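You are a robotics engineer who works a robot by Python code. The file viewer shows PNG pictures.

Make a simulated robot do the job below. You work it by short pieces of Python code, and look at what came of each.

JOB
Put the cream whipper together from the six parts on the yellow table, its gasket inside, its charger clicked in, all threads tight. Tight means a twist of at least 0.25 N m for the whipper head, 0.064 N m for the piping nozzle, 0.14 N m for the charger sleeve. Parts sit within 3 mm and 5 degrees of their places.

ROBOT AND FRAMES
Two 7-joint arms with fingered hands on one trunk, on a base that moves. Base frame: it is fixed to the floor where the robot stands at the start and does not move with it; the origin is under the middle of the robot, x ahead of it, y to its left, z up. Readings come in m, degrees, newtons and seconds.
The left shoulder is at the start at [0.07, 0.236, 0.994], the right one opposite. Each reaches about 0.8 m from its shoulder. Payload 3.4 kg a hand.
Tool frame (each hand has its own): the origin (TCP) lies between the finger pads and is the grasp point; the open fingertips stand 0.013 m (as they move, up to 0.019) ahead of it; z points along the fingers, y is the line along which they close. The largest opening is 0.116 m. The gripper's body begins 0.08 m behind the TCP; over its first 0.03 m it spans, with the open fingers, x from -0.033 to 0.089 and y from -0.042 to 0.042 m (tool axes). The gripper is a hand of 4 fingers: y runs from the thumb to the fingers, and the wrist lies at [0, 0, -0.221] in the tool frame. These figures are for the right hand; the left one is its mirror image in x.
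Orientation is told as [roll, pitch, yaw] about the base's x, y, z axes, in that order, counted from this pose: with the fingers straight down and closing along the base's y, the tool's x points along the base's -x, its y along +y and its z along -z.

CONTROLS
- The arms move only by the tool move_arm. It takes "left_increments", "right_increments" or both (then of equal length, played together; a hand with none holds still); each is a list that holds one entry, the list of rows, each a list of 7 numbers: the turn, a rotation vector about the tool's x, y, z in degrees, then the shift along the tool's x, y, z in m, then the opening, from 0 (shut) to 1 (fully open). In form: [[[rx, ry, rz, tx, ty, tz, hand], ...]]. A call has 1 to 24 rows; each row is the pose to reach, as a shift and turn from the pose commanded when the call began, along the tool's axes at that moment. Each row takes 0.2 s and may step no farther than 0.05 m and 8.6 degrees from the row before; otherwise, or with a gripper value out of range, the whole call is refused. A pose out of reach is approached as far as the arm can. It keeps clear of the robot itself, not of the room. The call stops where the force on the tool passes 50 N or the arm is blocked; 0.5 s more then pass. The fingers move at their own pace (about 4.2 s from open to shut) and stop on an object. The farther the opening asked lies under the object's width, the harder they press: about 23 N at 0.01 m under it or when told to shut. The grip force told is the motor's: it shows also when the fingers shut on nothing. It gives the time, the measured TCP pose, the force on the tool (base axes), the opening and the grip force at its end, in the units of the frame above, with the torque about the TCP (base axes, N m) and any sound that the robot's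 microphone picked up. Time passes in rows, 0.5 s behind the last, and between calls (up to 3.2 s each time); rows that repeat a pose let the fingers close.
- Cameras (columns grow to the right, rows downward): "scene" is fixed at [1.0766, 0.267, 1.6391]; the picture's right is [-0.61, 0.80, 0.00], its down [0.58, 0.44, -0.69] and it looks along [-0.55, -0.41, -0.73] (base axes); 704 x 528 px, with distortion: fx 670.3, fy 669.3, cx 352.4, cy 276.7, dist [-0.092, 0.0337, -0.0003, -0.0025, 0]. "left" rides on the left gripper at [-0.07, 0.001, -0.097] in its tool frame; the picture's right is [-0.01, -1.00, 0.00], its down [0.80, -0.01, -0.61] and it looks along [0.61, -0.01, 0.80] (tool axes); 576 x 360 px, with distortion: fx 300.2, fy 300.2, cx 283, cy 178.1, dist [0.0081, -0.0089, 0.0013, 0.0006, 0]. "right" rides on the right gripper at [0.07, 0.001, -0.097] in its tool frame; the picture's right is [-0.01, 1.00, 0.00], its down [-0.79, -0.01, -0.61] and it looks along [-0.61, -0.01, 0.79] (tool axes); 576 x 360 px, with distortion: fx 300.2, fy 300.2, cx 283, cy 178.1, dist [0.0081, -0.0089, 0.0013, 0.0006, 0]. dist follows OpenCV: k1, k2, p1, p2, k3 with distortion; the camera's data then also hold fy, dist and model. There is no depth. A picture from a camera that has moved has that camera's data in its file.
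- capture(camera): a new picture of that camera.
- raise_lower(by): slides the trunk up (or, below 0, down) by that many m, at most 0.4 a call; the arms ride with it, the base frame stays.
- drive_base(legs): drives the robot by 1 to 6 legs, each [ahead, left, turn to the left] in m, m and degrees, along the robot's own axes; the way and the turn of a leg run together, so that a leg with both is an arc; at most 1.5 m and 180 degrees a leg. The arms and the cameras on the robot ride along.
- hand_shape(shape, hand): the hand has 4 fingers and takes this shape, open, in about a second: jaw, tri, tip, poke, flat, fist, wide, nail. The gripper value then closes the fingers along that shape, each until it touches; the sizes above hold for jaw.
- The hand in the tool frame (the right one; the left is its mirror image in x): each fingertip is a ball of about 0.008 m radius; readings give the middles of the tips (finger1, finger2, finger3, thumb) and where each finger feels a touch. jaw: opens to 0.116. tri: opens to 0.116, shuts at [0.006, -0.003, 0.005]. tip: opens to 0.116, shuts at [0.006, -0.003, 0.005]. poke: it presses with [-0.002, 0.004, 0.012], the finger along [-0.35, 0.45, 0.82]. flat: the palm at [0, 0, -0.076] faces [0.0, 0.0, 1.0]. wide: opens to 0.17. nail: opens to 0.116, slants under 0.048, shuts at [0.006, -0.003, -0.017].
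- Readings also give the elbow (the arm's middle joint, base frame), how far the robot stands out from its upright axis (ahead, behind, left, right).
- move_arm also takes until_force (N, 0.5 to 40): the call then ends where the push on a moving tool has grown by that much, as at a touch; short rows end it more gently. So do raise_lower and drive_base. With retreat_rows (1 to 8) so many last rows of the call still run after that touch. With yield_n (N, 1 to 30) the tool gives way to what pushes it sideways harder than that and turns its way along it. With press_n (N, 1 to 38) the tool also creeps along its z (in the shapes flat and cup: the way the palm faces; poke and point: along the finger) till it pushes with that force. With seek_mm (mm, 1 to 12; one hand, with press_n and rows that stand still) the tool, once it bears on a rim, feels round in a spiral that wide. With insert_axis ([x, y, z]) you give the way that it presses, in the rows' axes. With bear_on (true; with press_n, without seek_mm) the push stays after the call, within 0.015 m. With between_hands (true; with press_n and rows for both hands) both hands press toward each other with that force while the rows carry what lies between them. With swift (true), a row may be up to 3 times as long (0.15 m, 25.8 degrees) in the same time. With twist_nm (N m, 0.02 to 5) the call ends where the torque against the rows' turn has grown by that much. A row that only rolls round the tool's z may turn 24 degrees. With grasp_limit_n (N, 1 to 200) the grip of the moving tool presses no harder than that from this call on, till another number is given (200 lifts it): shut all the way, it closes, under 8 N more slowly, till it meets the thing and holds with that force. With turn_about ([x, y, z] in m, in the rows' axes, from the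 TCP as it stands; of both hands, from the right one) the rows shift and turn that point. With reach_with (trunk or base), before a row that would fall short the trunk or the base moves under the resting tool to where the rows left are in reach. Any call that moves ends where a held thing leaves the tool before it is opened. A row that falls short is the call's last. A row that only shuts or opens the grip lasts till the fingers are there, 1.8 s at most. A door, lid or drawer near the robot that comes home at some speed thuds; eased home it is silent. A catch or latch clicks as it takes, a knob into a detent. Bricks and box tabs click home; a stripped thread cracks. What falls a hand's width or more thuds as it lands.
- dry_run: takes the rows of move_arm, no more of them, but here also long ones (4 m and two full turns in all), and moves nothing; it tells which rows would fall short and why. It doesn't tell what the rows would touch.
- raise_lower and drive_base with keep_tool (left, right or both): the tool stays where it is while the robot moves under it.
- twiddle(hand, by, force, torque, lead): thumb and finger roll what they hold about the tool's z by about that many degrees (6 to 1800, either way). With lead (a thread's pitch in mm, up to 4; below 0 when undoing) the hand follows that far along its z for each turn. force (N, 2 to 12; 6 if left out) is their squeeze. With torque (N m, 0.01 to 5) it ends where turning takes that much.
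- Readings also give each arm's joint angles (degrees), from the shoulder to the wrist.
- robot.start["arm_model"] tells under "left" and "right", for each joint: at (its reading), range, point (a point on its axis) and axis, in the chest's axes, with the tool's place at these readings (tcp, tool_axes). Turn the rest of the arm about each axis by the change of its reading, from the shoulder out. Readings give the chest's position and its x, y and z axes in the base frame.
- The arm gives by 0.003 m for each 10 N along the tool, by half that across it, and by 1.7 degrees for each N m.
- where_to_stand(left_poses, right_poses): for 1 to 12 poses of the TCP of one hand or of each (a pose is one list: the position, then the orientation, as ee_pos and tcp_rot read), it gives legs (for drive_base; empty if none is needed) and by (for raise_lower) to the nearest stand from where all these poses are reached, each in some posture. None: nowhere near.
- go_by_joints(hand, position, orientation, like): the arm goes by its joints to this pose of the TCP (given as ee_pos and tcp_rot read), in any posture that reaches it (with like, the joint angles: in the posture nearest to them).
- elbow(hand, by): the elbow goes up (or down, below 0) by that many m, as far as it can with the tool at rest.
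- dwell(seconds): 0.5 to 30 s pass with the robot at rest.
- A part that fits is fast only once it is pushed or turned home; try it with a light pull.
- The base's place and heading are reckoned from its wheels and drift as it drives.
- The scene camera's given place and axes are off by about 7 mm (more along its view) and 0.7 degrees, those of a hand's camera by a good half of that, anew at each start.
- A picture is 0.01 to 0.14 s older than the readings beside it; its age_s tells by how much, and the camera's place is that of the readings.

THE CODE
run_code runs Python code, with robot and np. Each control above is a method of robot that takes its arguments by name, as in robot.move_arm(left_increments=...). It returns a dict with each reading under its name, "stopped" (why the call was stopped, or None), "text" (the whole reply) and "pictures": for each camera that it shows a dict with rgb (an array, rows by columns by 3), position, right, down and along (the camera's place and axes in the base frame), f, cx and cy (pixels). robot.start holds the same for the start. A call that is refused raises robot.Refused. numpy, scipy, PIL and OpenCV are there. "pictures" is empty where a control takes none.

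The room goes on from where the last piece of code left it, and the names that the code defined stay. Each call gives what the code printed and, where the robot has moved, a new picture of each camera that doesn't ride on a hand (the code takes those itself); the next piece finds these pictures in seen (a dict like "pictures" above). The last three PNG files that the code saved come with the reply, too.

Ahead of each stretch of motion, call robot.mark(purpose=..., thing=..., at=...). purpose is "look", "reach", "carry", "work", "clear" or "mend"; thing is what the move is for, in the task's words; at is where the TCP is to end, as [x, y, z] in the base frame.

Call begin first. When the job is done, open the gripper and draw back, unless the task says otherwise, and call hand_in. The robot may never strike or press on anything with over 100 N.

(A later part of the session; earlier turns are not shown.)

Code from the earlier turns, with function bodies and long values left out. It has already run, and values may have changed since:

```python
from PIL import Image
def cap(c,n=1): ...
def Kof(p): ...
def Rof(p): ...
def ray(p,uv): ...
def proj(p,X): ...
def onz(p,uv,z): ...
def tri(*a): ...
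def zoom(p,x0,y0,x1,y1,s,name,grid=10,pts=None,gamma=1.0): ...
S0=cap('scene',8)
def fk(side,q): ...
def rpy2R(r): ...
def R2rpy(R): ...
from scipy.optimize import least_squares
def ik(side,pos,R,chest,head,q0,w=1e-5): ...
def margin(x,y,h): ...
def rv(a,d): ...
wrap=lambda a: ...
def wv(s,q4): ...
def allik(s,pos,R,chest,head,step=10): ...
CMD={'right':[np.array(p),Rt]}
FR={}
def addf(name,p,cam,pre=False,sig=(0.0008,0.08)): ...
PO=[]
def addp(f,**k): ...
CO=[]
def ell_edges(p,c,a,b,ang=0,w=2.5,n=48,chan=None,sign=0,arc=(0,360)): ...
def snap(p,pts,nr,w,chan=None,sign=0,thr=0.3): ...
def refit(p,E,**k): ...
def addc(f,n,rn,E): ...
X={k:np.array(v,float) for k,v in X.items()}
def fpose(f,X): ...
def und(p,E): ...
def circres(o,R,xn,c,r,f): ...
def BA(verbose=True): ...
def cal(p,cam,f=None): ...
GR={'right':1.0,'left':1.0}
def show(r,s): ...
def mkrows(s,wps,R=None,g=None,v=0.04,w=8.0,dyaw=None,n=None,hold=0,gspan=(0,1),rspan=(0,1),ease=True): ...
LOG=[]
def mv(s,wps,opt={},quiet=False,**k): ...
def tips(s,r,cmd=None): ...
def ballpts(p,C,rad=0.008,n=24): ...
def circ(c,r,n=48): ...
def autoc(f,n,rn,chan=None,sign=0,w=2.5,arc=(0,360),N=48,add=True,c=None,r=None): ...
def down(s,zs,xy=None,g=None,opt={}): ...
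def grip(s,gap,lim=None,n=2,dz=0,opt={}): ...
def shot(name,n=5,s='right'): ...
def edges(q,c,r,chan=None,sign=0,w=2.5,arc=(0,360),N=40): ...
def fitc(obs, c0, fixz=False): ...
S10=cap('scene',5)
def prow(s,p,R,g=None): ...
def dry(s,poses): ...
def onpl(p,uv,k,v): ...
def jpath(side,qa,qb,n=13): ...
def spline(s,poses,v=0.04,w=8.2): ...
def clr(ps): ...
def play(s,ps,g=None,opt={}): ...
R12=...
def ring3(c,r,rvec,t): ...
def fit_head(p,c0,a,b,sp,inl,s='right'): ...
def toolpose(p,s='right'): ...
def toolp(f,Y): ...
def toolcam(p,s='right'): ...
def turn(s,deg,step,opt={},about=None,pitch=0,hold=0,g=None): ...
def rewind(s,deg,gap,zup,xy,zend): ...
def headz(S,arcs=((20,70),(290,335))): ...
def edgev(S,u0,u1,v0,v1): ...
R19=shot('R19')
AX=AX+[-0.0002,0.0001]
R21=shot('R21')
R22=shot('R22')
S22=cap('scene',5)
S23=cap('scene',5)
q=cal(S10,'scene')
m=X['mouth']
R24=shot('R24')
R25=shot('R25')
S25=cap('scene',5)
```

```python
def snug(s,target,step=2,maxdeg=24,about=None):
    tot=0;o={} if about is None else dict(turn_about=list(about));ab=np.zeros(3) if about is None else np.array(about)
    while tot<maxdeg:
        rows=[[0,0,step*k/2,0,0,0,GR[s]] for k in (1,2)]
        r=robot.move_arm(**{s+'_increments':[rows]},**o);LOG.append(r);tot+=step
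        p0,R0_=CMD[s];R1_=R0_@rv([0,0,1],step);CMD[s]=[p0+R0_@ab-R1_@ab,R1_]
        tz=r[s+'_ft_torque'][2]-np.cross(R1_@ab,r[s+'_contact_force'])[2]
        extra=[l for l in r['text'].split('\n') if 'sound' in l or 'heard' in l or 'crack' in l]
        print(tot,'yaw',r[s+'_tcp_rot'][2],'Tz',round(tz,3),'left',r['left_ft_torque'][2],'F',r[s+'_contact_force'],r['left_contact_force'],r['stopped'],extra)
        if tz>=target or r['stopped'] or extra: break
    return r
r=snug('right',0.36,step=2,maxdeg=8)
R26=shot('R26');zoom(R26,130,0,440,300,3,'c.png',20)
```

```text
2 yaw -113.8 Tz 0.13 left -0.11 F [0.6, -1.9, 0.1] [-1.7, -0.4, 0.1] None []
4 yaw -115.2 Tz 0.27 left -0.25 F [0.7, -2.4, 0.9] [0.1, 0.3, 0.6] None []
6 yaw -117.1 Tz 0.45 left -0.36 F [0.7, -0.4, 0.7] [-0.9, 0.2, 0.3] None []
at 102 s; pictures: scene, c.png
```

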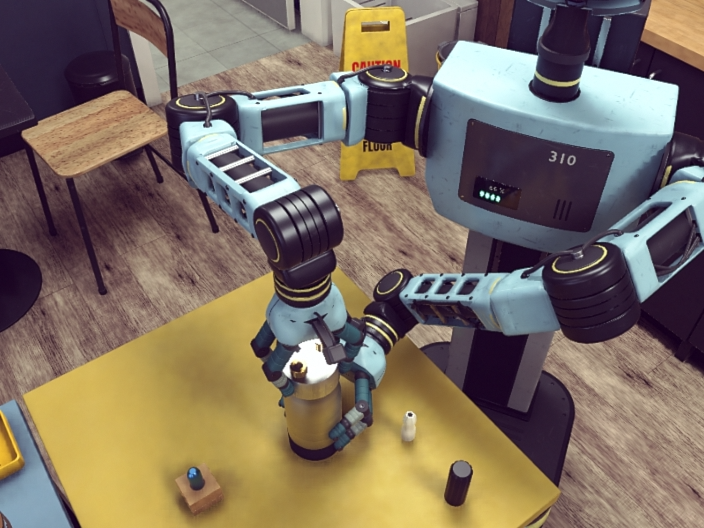

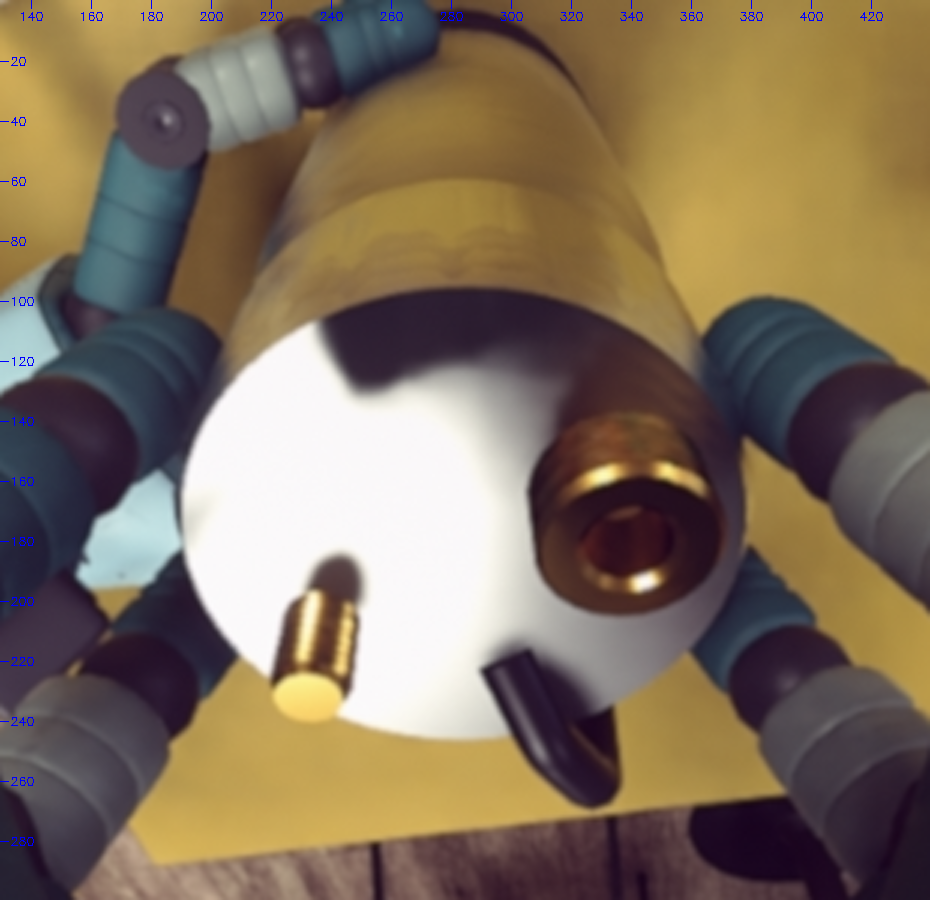

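```python
x,y,z=CMD['right'][0];print(CMD['right'][0],R2rpy(CMD['right'][1]))
robot.mark(purpose="clear",thing="whipper head",at=[x,y,z+0.04])
r=grip('right',0.074,n=1)
CMD['right']=[np.array(r['right_ee_pos']),rpy2R(r['right_tcp_rot'])];R27=shot('R27');x,y,z=CMD['right'][0]
robot.mark(purpose="reach",thing="piping nozzle",at=[0.648,0.013,0.82])
r=mv('right',[[x,y,z+0.04],[0.69,-0.03,1.035],[0.648,0.014,1.0]],R=rpy2R([0,0,280]),v=0.02,rspan=(0.25,1))
r=robot.hand_shape(shape='tip',hand='right');LOG.append(r);GR['right']=1.0;show(r,'right')
R28=shot('R28');S28=cap('scene',6);zoom(R28,0,0,576,360,2,'a.png',50);zoom(S28,260,270,500,510,4,'b.png',20)
```

```text
[ 0.7289 -0.0785  0.9799] [   0.        0.     -118.0999]
t 103.0 stopped: None
   right_ee_pos: [0.7286, -0.0784, 0.9772]
   right_tcp_rot: [-0.1, 0.3, -117.9]
   right_contact_force: [0.0, -0.2, 0.3]
   right_mean force: [0.01, 0.34, 1.02]
   right_ft_torque: [0.0, -0.01, 0.0]
   right_finger_gap: 0.0733
   right_grip_force: 0.0
   right_shape: jaw
   right_fingertips: [[0.0188, 0.0447, 0.0047], [-0.0198, 0.0452, 0.0043], [-0.0187, -0.0458, 0.0051], [0.0177, -0.0462, 0.0036]]
   right_joint angles: [99.2, 44.7, -82.7, 100.6, -81.0, 101.9, -81.2]
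   right joints allow a turn about the tool's z of: [250.0, -90.0]
   chest position: [0.2343, -0.0204, 1.0957]
t 106.1 stopped: None
   right_ee_pos: [0.6474, 0.0153, 1.0015]
   right_tcp_rot: [-0.2, 0.3, -80.1]
   right_contact_force: [-0.1, -0.4, -0.2]
   right_ft_torque: [0.01, 0.0, -0.02]
   right_finger_gap: 0.073
   right_grip_force: 0.1
   right_shape: jaw
   right_fingertips: [[0.0182, 0.0448, 0.0048], [-0.0198, 0.0452, 0.0043], [-0.0187, -0.0458, 0.0051], [0.0177, -0.0462, 0.0036]]
   right_joint angles: [106.5, 30.1, -84.9, 104.1, -72.8, 99.0, -100.1]
   right joints allow a turn about the tool's z of: [310.0, -70.0]
   chest position: [0.2342, -0.02, 1.0952]
   rows 13 meas-cmd mm [-0.6  1.3  1.5]
t 107.0 stopped: None
   right_ee_pos: [0.6475, 0.0151, 1.0014]
   right_tcp_rot: [-0.2, 0.3, -80.1]
   right_contact_force: [-0.1, 0.7, -0.7]
   right_ft_torque: [0.01, -0.02, -0.01]
   right_finger_gap: 0.1154
   right_grip_force: 0.0
   right_shape: tip
   right_fingertips: [[0.0199, 0.0661, 0.0052], [-0.0187, 0.0659, 0.0043], [-0.0201, -0.0651, 0.0038], [0.018, -0.0658, 0.0053]]
   right_joint angles: [106.4, 30.1, -84.9, 104.1, -72.8, 99.0, -100.1]
   chest position: [0.2342, -0.02, 1.0952]
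at 107 s; pictures: scene, a.png, b.png
```

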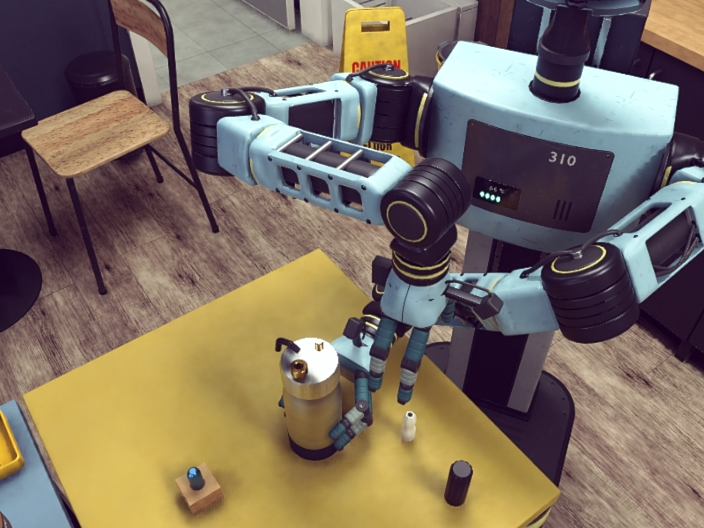

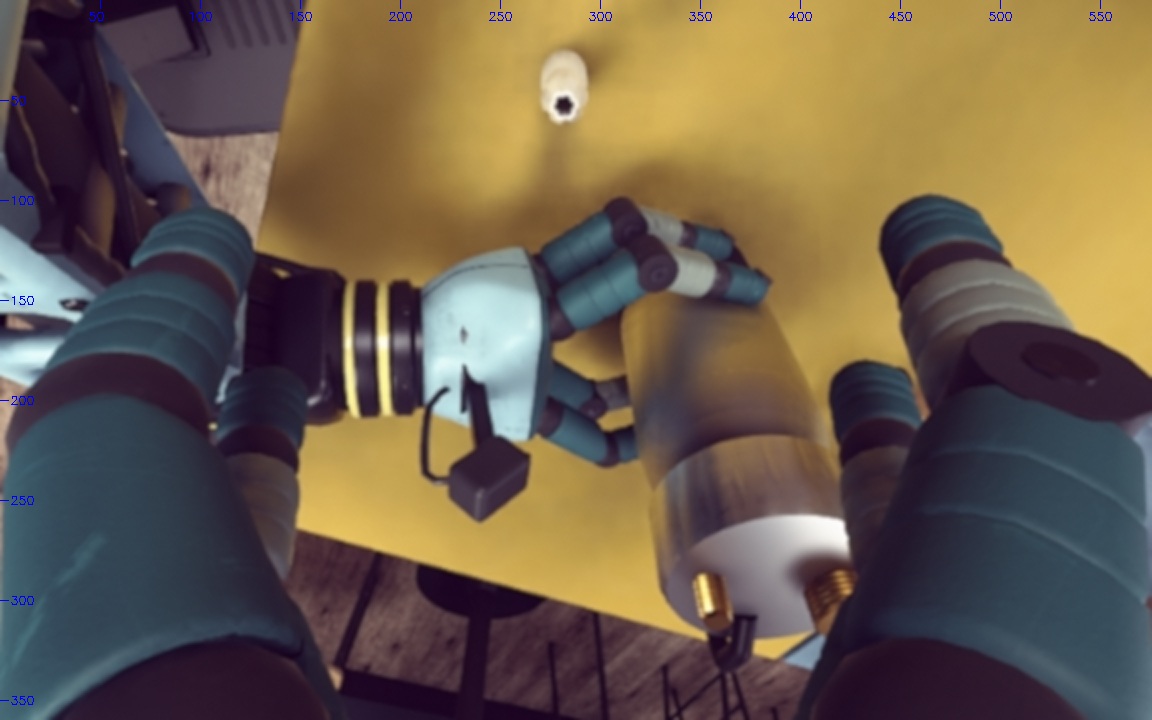

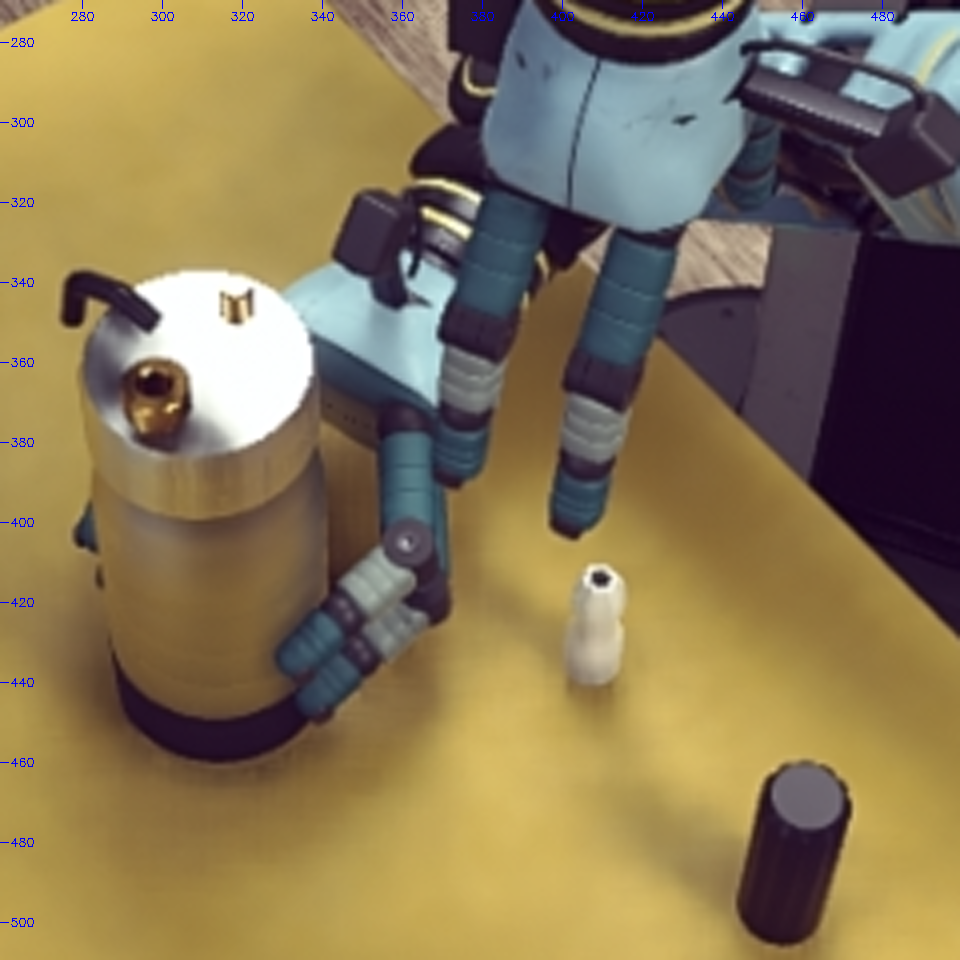

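```python
qs=cal(S28,'scene');q=cal(R28,'right')
print('left upper knuckle cap',tri((qs,(361,405)),(q,(328.5,136))),'lower',onz(q,(311,99),0.843),'palm',onz(q,(258,123),0.87),onz(q,(212,142),0.88),onz(q,(150,136),0.89))
r=mv('right',[0.648,0.014,0.925],n=13,g=0.036/0.116,gspan=(0,0.8))
R29=shot('R29');S29=cap('scene',6);zoom(R29,0,0,576,360,2,'a.png',50);zoom(S29,260,270,500,510,4,'b.png',20)
```

```text
left upper knuckle cap (array([ 0.6919, -0.0292,  0.8892]), [np.float64(0.000757872229647603), np.float64(0.0007578722296475829)]) lower [ 0.6792 -0.0186  0.843 ] palm [ 0.6354 -0.0359  0.87  ] [ 0.5995 -0.0545  0.88  ] [ 0.553  -0.0508  0.89  ]
t 110.2 stopped: None
   right_ee_pos: [0.6474, 0.0131, 0.9267]
   right_tcp_rot: [-0.2, 0.3, -80.1]
   right_contact_force: [0.7, -0.7, -0.3]
   right_ft_torque: [0.01, -0.01, 0.02]
   right_finger_gap: 0.0368
   right_grip_force: 0.0
   right_shape: tip
   right_fingertips: [[0.0184, 0.0261, 0.004], [-0.0192, 0.0257, 0.0044], [-0.019, -0.026, 0.0044], [0.0182, -0.026, 0.0032]]
   right_joint angles: [100.4, 31.7, -91.2, 108.7, -80.3, 91.1, -99.2]
   right joints allow a turn about the tool's z of: [300.0, -70.0]
   chest position: [0.2343, -0.02, 1.0952]
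   rows 13 meas-cmd mm [-0.6 -0.9  1.7]
at 110 s; pictures: scene, a.png, b.png
```

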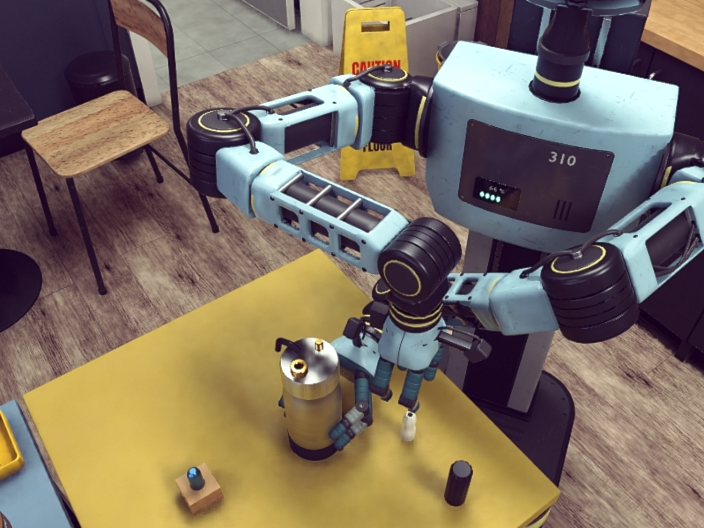

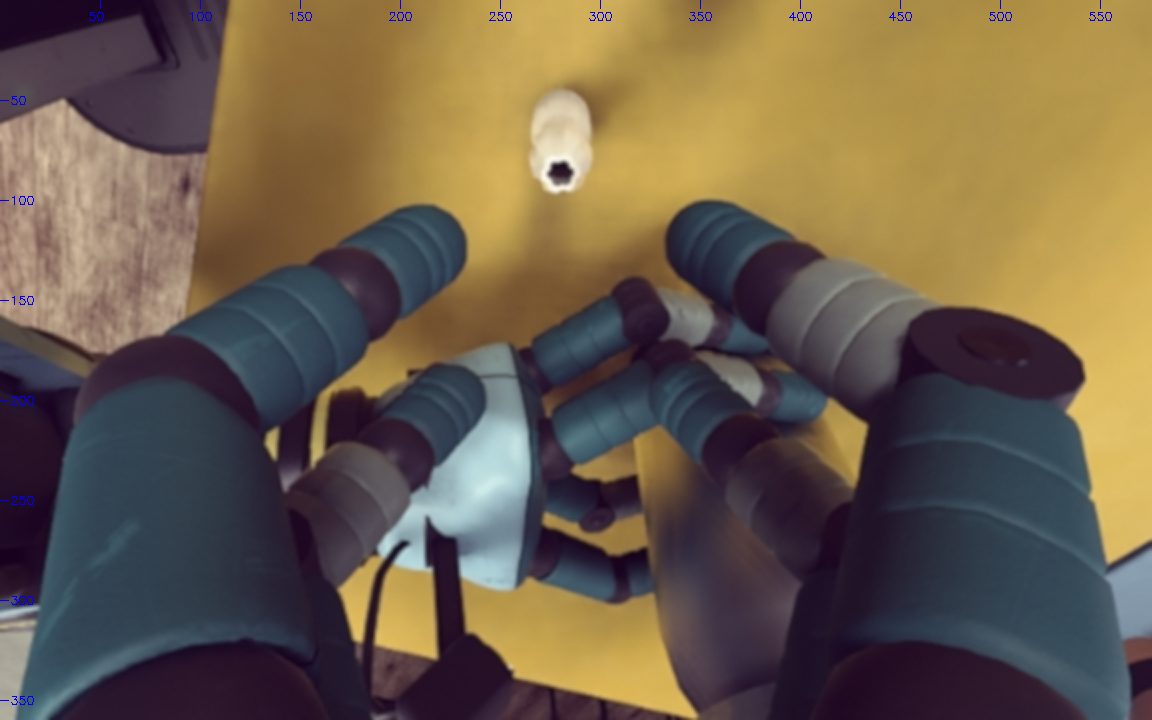

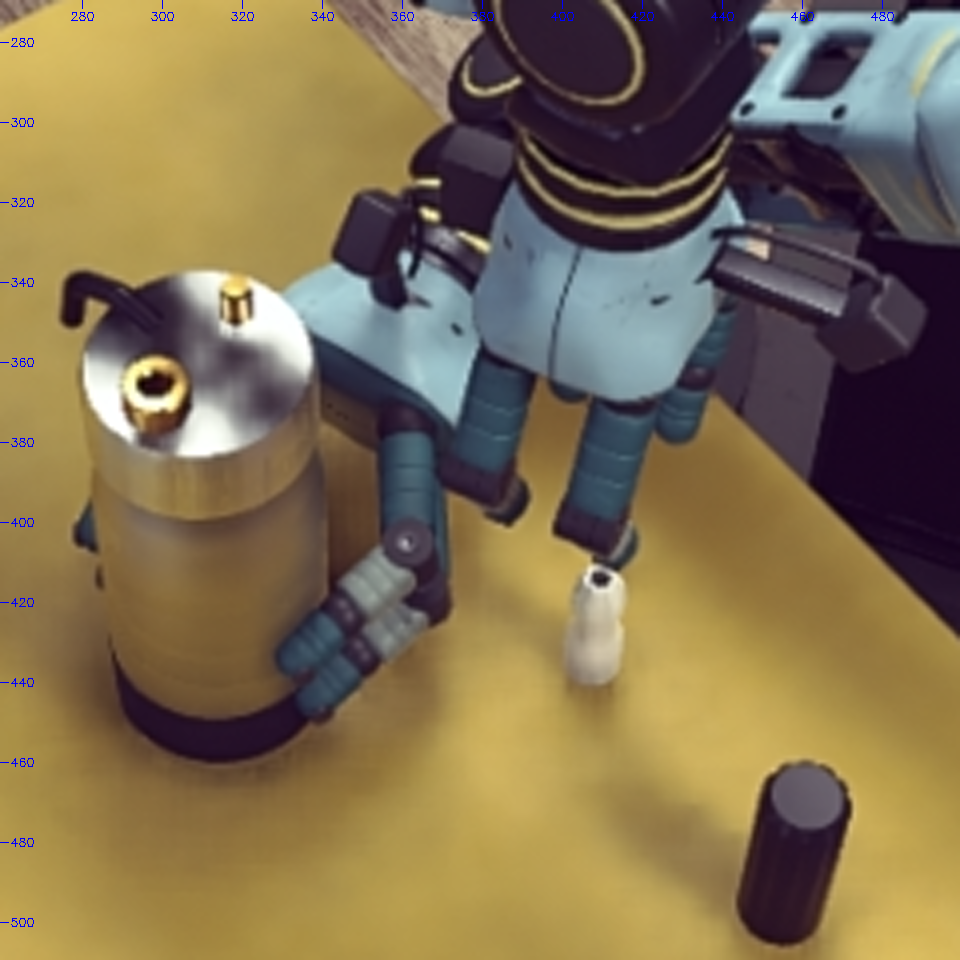

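```python
a=zoom(R29,255,35,305,105,10,'a.png');b=zoom(S0,385,395,435,465,10,'a.png');c=zoom(R22,400,55,450,125,10,'a.png');d=zoom(R28,255,10,305,80,10,'a.png')
Image.fromarray(np.hstack([a,b,c,d])).save('a.png')
zoom(S29,270,325,350,405,12,'b.png');zoom(R27,180,80,390,280,5,'c.png',gamma=0.75)
```

```text
at 110 s; pictures: a.png, b.png, c.png
```

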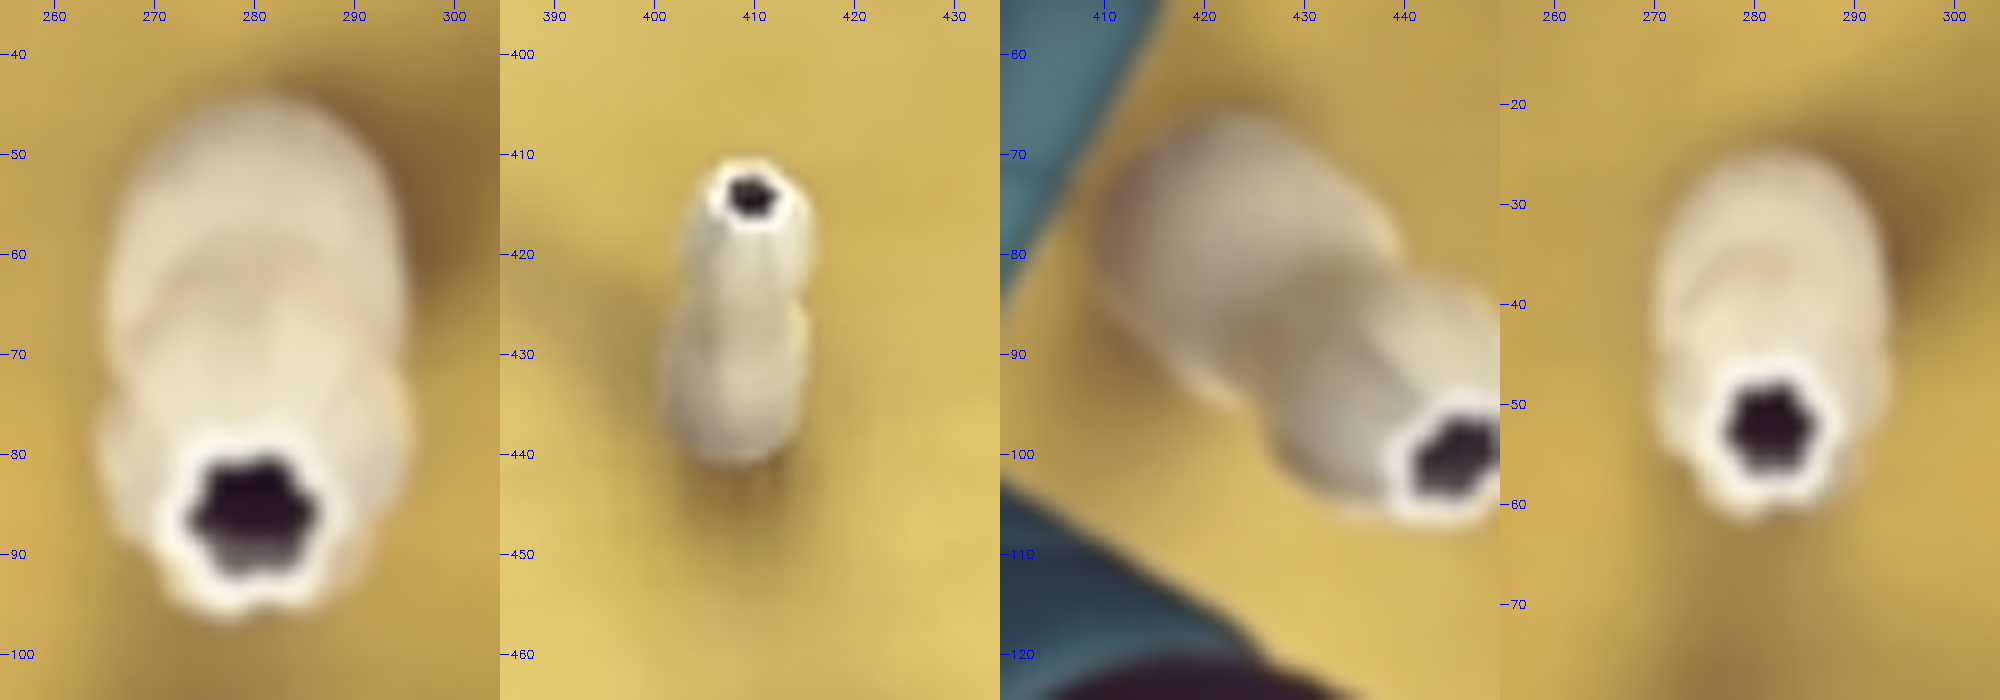

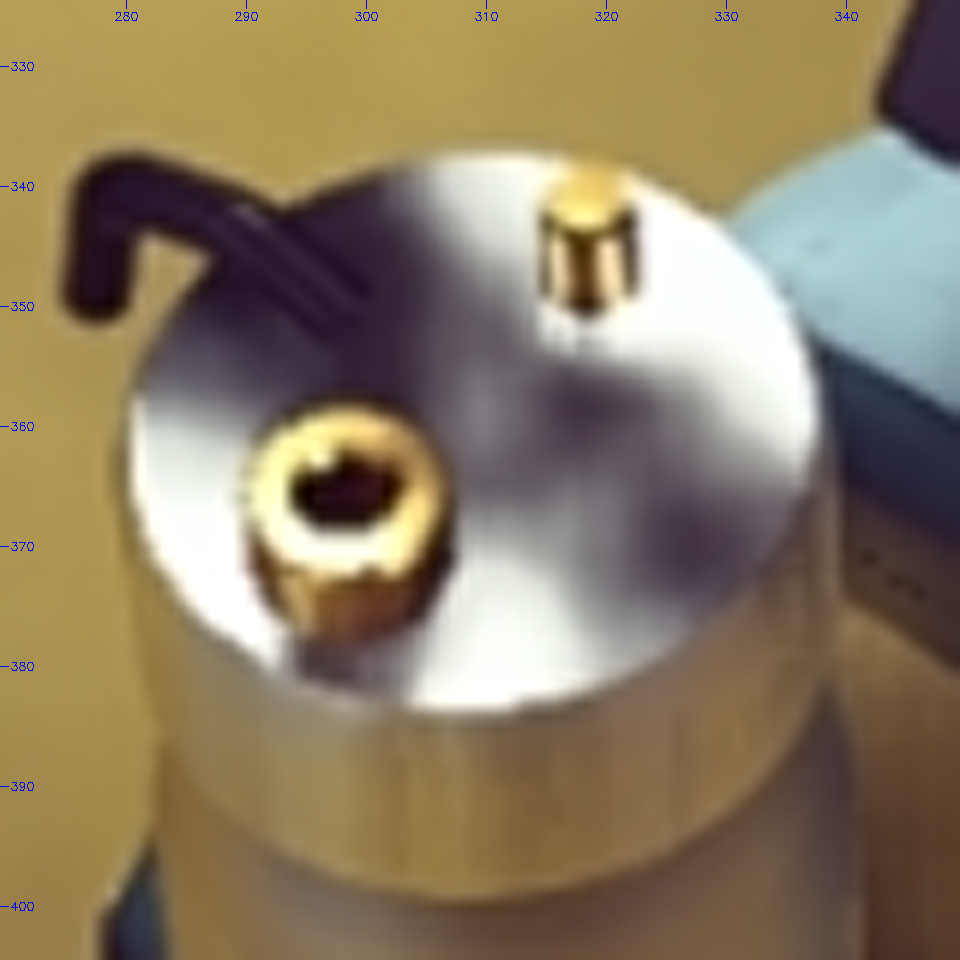

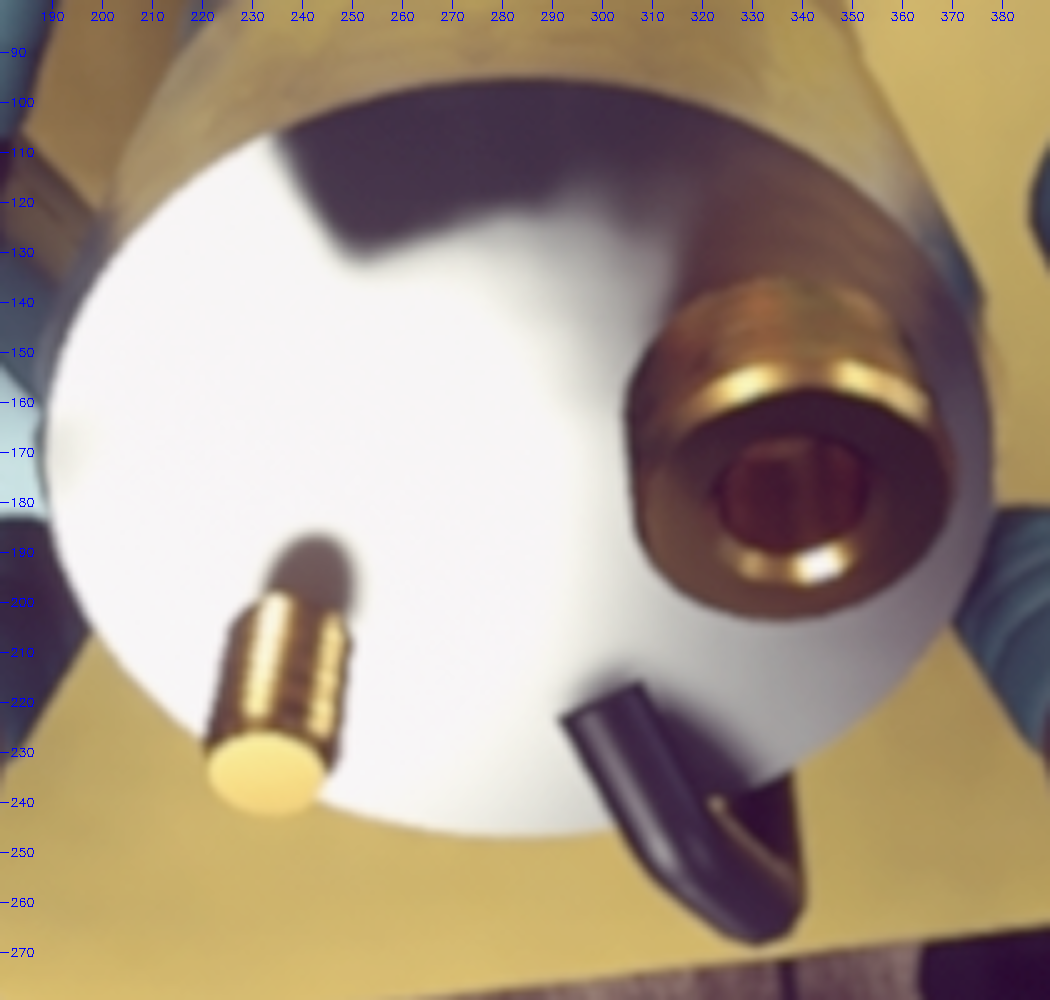

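```python
addf('S29',S29,'scene')
X['sp2']=np.array([0.712,-0.085,1.003]);X['in2']=np.array([0.751,-0.083,1.002]);X['hd2']=np.array([0.731,-0.080,0.990])
addp('S29',sp2=(318.4,340.7),in2=(298.2,365.3));addp('R27',sp2=(232.8,234.2),in2=(338.5,181.3));addp('R29',noz=(279.8,86.3));addp('R28',noz=(281.5,52.4))
addc('R27','hd2','rh',ell_edges(R27,np.array([283.5,170.7]),95,76,0,w=3,n=40,arc=(140,320)))
addc('R27','hd2','rh',ell_edges(R27,np.array([283.5,170.7]),95,76,0,w=3,n=10,arc=(80,112)))
addc('S29','hd2','rh',ell_edges(S29,np.array([309,360.3]),28.7,23.3,-5,w=2,n=40,arc=(-65,190),chan=[0,0,1.],sign=-1))
def prune():
    used={o[0] for o in PO}|{o[0] for o in CO}
    for f in list(FR):
        if f not in used: FR.pop(f);X.pop('f_'+f,None)
prune();BA()
n=X['noz']
prof=[(0,0.0095),(0.008,0.0098),(0.016,0.0095),(0.02,0.009),(0.026,0.006),(0.036,0.008),(0.042,0.0087),(0.053,0.005)]
ims=[]
for p,cam,f,box in ((R29,'right','R29',(255,35,305,105)),(S0,'scene','S',(385,395,435,465)),(R22,'right',None,(405,55,455,125))):
    q=cal(p,cam,f);ims.append(zoom(q,*box,10,'a.png',pts=proj(q,np.vstack([circ([n[0],n[1],0.803+h],r_,40) for h,r_ in prof[0:1]+prof[2:3]+prof[6:7]]))))
Image.fromarray(np.hstack(ims)).save('a.png')
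```

```text
pt R2 spig [-0.74  0.48]
  pt R3 spig [0.72 0.16]
  circ R0 mouth 48 -0.55 0.06
  circ R3 head 42 0.52 0.12
  circ R7 gh 16 -0.68 0.14
  circ R11 head 46 -0.44 0.14
  circ R13 hd13 14 0.25 0.5
  circ S13 hd13 12 -0.55 0.07
  circ S13 hd13 10 0.47 0.09
inlet [ 764.9 -196.5  844.3] +- [0.4 0.4 1.4]
spig [ 752.5 -235.8  845.4] +- [0.5 0.4 1.4]
noz [646.6  19.3 856.2] +- [0.5 0.5 1.4]
b1 [ 858.3 -162.6  833.8] +- [0.4 0.5 1.4]
b2 [ 870.5 -121.   833.7] +- [0.6 0.6 1.5]
b3 [ 899.6 -175.   834.1] +- [0.5 0.6 1.4]
tc [ 427.2 -320.7  800. ] +- [1.1 1.2 1. ]
tcl [595.5 231.9 800.1] +- [1.  1.  1.1]
slv [685.8 120.6 876.8] +- [0.7 0.7 1.5]
gasket [ 877.9 -254.7  812.1] +- [0.4 0.5 1.4]
mouth [730.8 -80.6 972.6] +- [0.3 0.3 1.3]
head [ 759.1 -215.8  832.8] +- [0.4 0.4 1.3]
rg [26.3] +- [0.2]
rm [22.5] +- [0.2]
rh [33.8] +- [0.2]
m_scene [-12.3  -3.9   8.7   4.2  -0.8   5.9] +- [2.  2.5 2.  2.4 2.4 1.9]
m_left [-1.1  1.9 -2.6 -4.3  4.6  2.8] +- [1.8 1.9 2.  3.2 3.  2.8]
m_right [-1.   1.6  1.4  1.8  5.5 -0.2] +- [0.4 0.9 1.2 1.5 1.7 2.2]
drift [ 2.7 -1.6 -5.1] +- [1.6 2.1 2.7]
f_R0 [ 0.1 -0.   0.1  0.1 -0.7 -0.1] +- [0.8 0.8 0.7 1.3 1.2 1.4]
f_R2 [-0.4  0.2  0.6 -0.1  0.4 -0. ] +- [0.6 0.6 0.6 1.1 1.1 1.2]
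f_R3 [-0.2  0.1  0.5 -0.1  0.4 -0.6] +- [0.5 0.5 0.5 1.3 1.3 1.2]
f_L2 [-0.1  0.1  0.1 -0.3  0.2  0. ] +- [0.8 0.8 0.8 1.4 1.4 1.4]
f_R4 [-0.6  0.5 -0.1  0.   0.3  0.1] +- [0.4 0.5 0.6 1.3 1.3 1.3]
rgi [17.7] +- [0.2]
gh [ 730.9  -79.5 1011. ] +- [0.3 0.6 1.5]
f_R7 [0.1 0.6 0.3 0.5 0.1 0.4] +- [0.4 0.5 0.7 1.3 1.3 1.3]
f_R5 [ 0.1 -0.1 -0.4 -0.2  0.  -0. ] +- [0.4 0.5 0.6 1.3 1.3 1.4]
rmo [25.9] +- [0.3]
f_R8 [-0.6 -0.3  0.2 -0.2  0.6  0.5] +- [0.4 0.5 0.7 1.3 1.3 1.3]
f_R9 [ 0.3 -0.1 -0.2 -0.2 -0.3 -0.1] +- [0.6 0.7 0.7 1.3 1.3 1.4]
f_R10 [ 1.1  0.9  0.   0.2 -0.6 -0.1] +- [0.5 0.4 0.7 1.3 1.3 1.4]
f_R11 [-0.6 -0.1 -0.6  0.4 -0.   0.2] +- [0.5 0.4 0.5 1.3 1.3 1.4]
f_R13 [-0.4 -0.3 -0.6 -0.3  0.4 -0.1] +- [0.5 0.5 0.7 1.4 1.4 1.4]
gask2 [730.  -80.4 975.8] +- [0.4 0.4 1.4]
inl13 [ 719.9  -98.8 1047.6] +- [0.5 0.7 1.6]
hd13 [ 737.1  -88.1 1035.2] +- [0.5 0.7 1.7]
sp2 [ 707.8  -81.6 1002.1] +- [1.7 1.8 2.8]
in2 [ 749.9  -77.4 1002. ] +- [0.6 1.1 2.1]
hd2 [730.  -78.7 990.4] +- [0.6 0.7 1.7]
f_R27 [ 0.5 -0.6  0.  -0.2 -0.1  0.1] +- [0.5 0.6 0.7 1.4 1.4 1.4]
f_R28 [ 0. -0.  0. -0. -0.  0.] +- [0.5 0.6 0.8 1.3 1.3 1.4]
f_R29 [ 0.6 -0.5  0.2 -0.3 -0.3  0.1] +- [0.5 0.6 0.8 1.4 1.4 1.4]
at 110 s; pictures: a.png
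```

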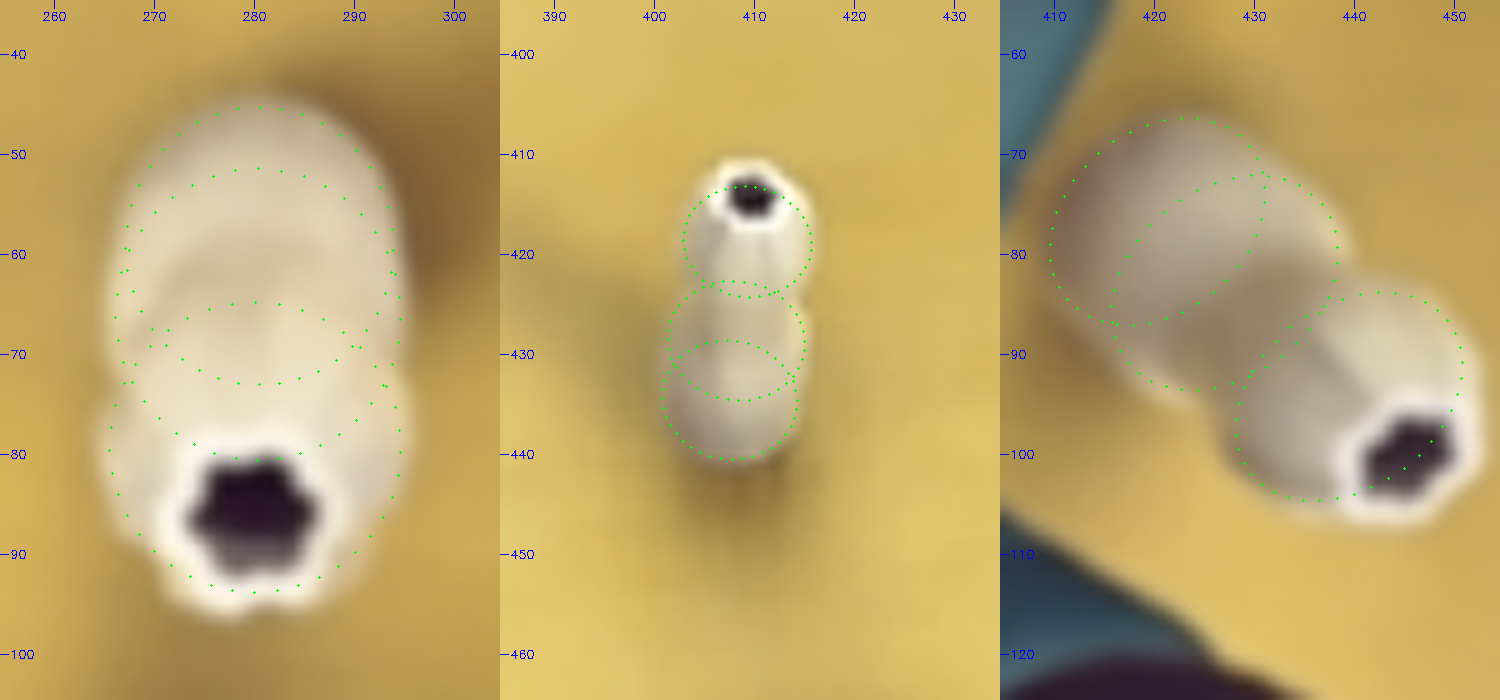

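```python
for p,c0,a,b in ((R12,(284,167),89.5,72.5),(R19,(283,166.3),93.5,75.5),(R22,(284.3,168),93.5,74.5),(R25,(283.5,170.5),94,75)):
    q=toolcam(p);E=ell_edges(p,np.array(c0),a,b,0,w=3,n=90,chan=[0,-1,1.],sign=-1);c,e=fitc([(q,E,X['rh'][0],0)],[0,0,-0.008]);T=np.array(p['r']['right_fingertips'])
    cc=least_squares(lambda v:np.linalg.norm(T[:,:2]-v[:2],axis=1)-v[2],[0,0,0.04]).x;print((c*1000).round(1),(cc*1000).round(1))
PIN=np.array([-0.019,0,0.0042])
goal=np.r_[X['noz'][:2],0.843]-CMD['right'][1]@PIN;d=goal-toolp('R29',X);tgt=CMD['right'][0]+d;print(tgt)
rows,end,g=mkrows('right',[tgt+[0,0,0.035],tgt],v=0.015);t=robot.dry_run(right_increments=[rows.tolist()])['text'];print(t)
if t.startswith('every'):
    robot.mark(purpose="reach",thing="piping nozzle",at=tgt.tolist())
    r=mv('right',[tgt+[0,0,0.035],tgt],v=0.015,g=0.03/0.116)
    R30=shot('R30');S30=cap('scene',5);zoom(R30,180,80,400,280,5,'a.png');zoom(S30,340,340,490,480,6,'b.png')
    q=toolcam(R30)
```

```text
[-1.8  0.4 -6.8] [-2.2  0.2 40.3]
[ 0.9 -0.2 -9.9] [ 0.2 -0.2 40.9]
[-0.   0.3 -9.8] [-1.1  0.1 40.9]
[ -0.    0.1 -11.4] [-0.7 -0.  41.5]
[0.642  0.0387 0.8455]
every row is in reach
right fingertips at the last pose, as now bent (base frame): [[0.664, 0.062, 0.843], [0.671, 0.024, 0.843], [0.62, 0.015, 0.843], [0.613, 0.052, 0.843]]
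t 112.3 stopped: None
   right_ee_pos: [0.6414, 0.0371, 0.848]
   right_tcp_rot: [-0.2, 0.3, -80.1]
   right_contact_force: [-0.2, 0.0, 0.9]
   right_ft_torque: [-0.03, -0.01, 0.01]
   right_finger_gap: 0.031
   right_grip_force: 0.0
   right_shape: tip
   right_fingertips: [[0.0188, 0.0225, 0.005], [-0.019, 0.0234, 0.0042], [-0.0187, -0.0218, 0.0037], [0.0175, -0.023, 0.0039]]
   right_joint angles: [92.8, 26.6, -97.1, 106.5, -89.3, 83.5, -96.4]
   right joints allow a turn about the tool's z of: [240.0, -60.0]
   chest position: [0.2343, -0.0199, 1.0952]
   rows 8 meas-cmd mm [-0.6 -1.6  2.5]
at 112 s; pictures: scene, a.png, b.png
```

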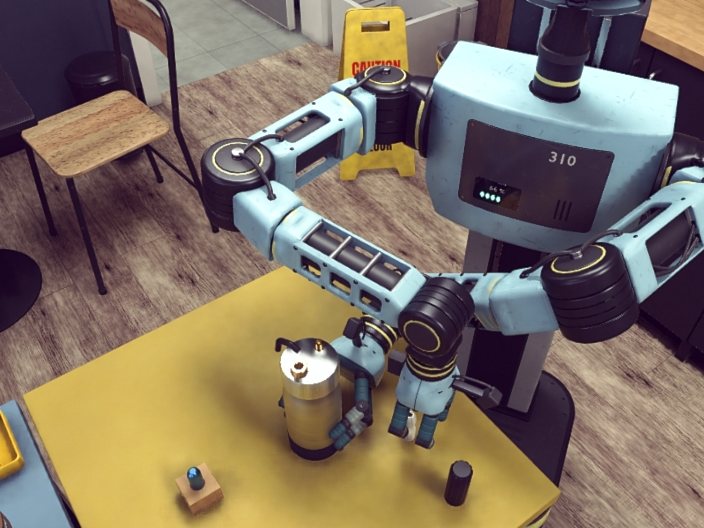

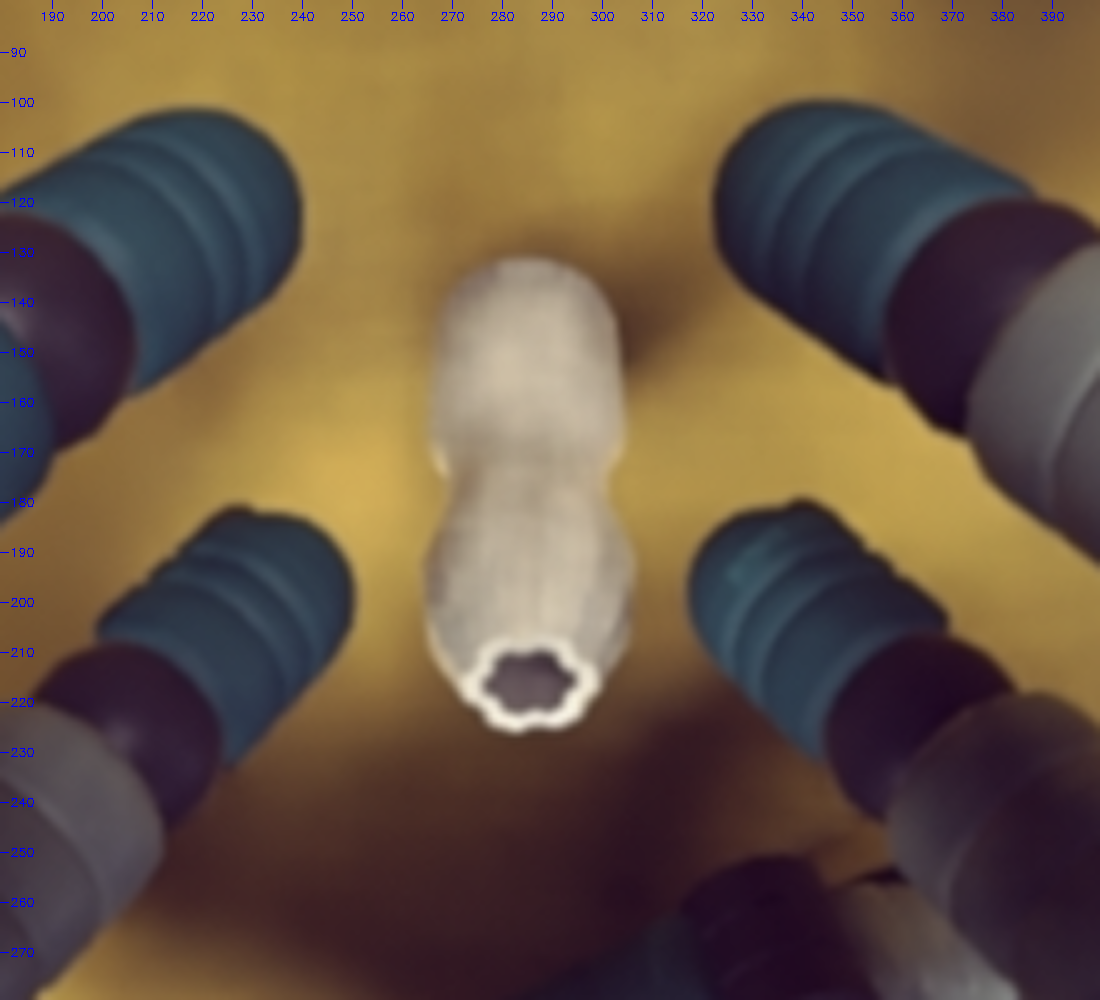

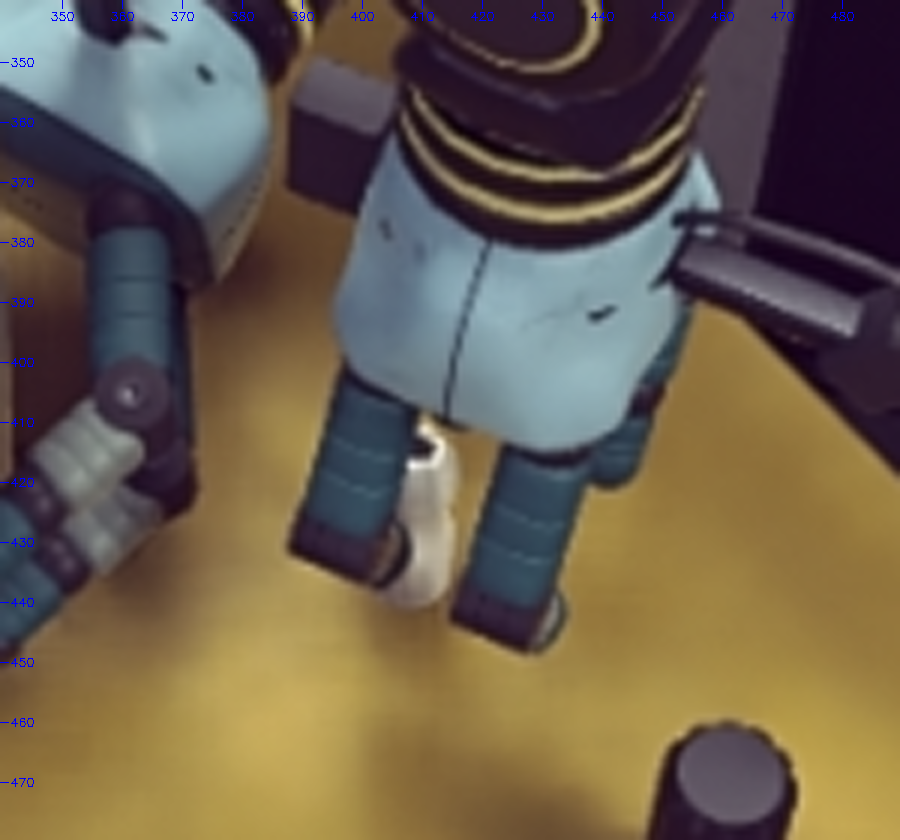

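```python
addp('R30',noz=(285.7,216.2));BA(False)
t,Rt=toolpose(R30);print('nozzle tip in tool',(Rt.T@(X['noz']-toolp('R30',X))*1000).round(1),X['f_R30'])
q=toolcam(R30);print('tips px',proj(q,[[-0.019,0.023,0.004],[-0.019,-0.022,0.004],[0.019,0.0225,0.0045],[0.019,-0.023,0.0045]]))
print('pinch ray at z=.004',onz(q,(283.8,198.3),0.004),onz(q,(281.2,121.5),0.0045))
q=cal(R30,'right','R30');n=X['noz'];print(proj(q,circ([n[0],n[1],0.803],0.0098))[:,1].min())
```

```text
nozzle tip in tool [-17.8   1.   -9.7] [ 0.0001 -0.      0.0001 -0.     -0.      0.    ]
tips px [[335.198  195.969 ]
 [233.5161 196.7393]
 [343.8722 116.496 ]
 [220.0223 117.4843]]
pinch ray at z=.004 [-0.0201  0.0003  0.004 ] [ 0.0172 -0.0005  0.0045]
131.57742283333164
at 112 s; pictures: none, as the robot has not moved
```

```python
p0,R0_=CMD['right']
rows=[[0,0,0,0.001,0.0006,0.0005,0.024/0.116]]+[[0,0,0,0.001,0.0006,0.0005,0.0]]*3
r=robot.move_arm(right_increments=[rows],grasp_limit_n=8);LOG.append(r);GR['right']=0.0;CMD['right'][0]=p0+R0_@[0.001,0.0006,0.0005];show(r,'right')
R31=shot('R31');zoom(R31,180,80,400,280,5,'a.png')
```

```text
t 114.6 stopped: None
   right_ee_pos: [0.6416, 0.0393, 0.8472]
   right_tcp_rot: [-0.2, 0.3, -80.1]
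   right_contact_force: [0.0, -0.4, 0.5]
   right_mean force: [0.0, 0.06, 0.13]
   right_ft_torque: [0.02, 0.01, 0.01]
   right_finger_gap: 0.0006
   right_grip_force: 3.0
   right_shape: tip
   right_fingertips: [[0.0194, 0.0078, 0.0043], [-0.0181, 0.014, 0.0038], [-0.0183, -0.0163, 0.0046], [0.0179, -0.0053, 0.0048]]
   right_touch: [-, [-0.0188, 0.0085, 0.0061], [-0.0191, -0.0103, 0.006], -]
   right_joint angles: [92.7, 26.3, -97.2, 106.2, -89.3, 83.4, -96.4]
   right joints allow a turn about the tool's z of: [240.0, -60.0]
   chest position: [0.2343, -0.0199, 1.0952]
at 115 s; pictures: scene, a.png
```

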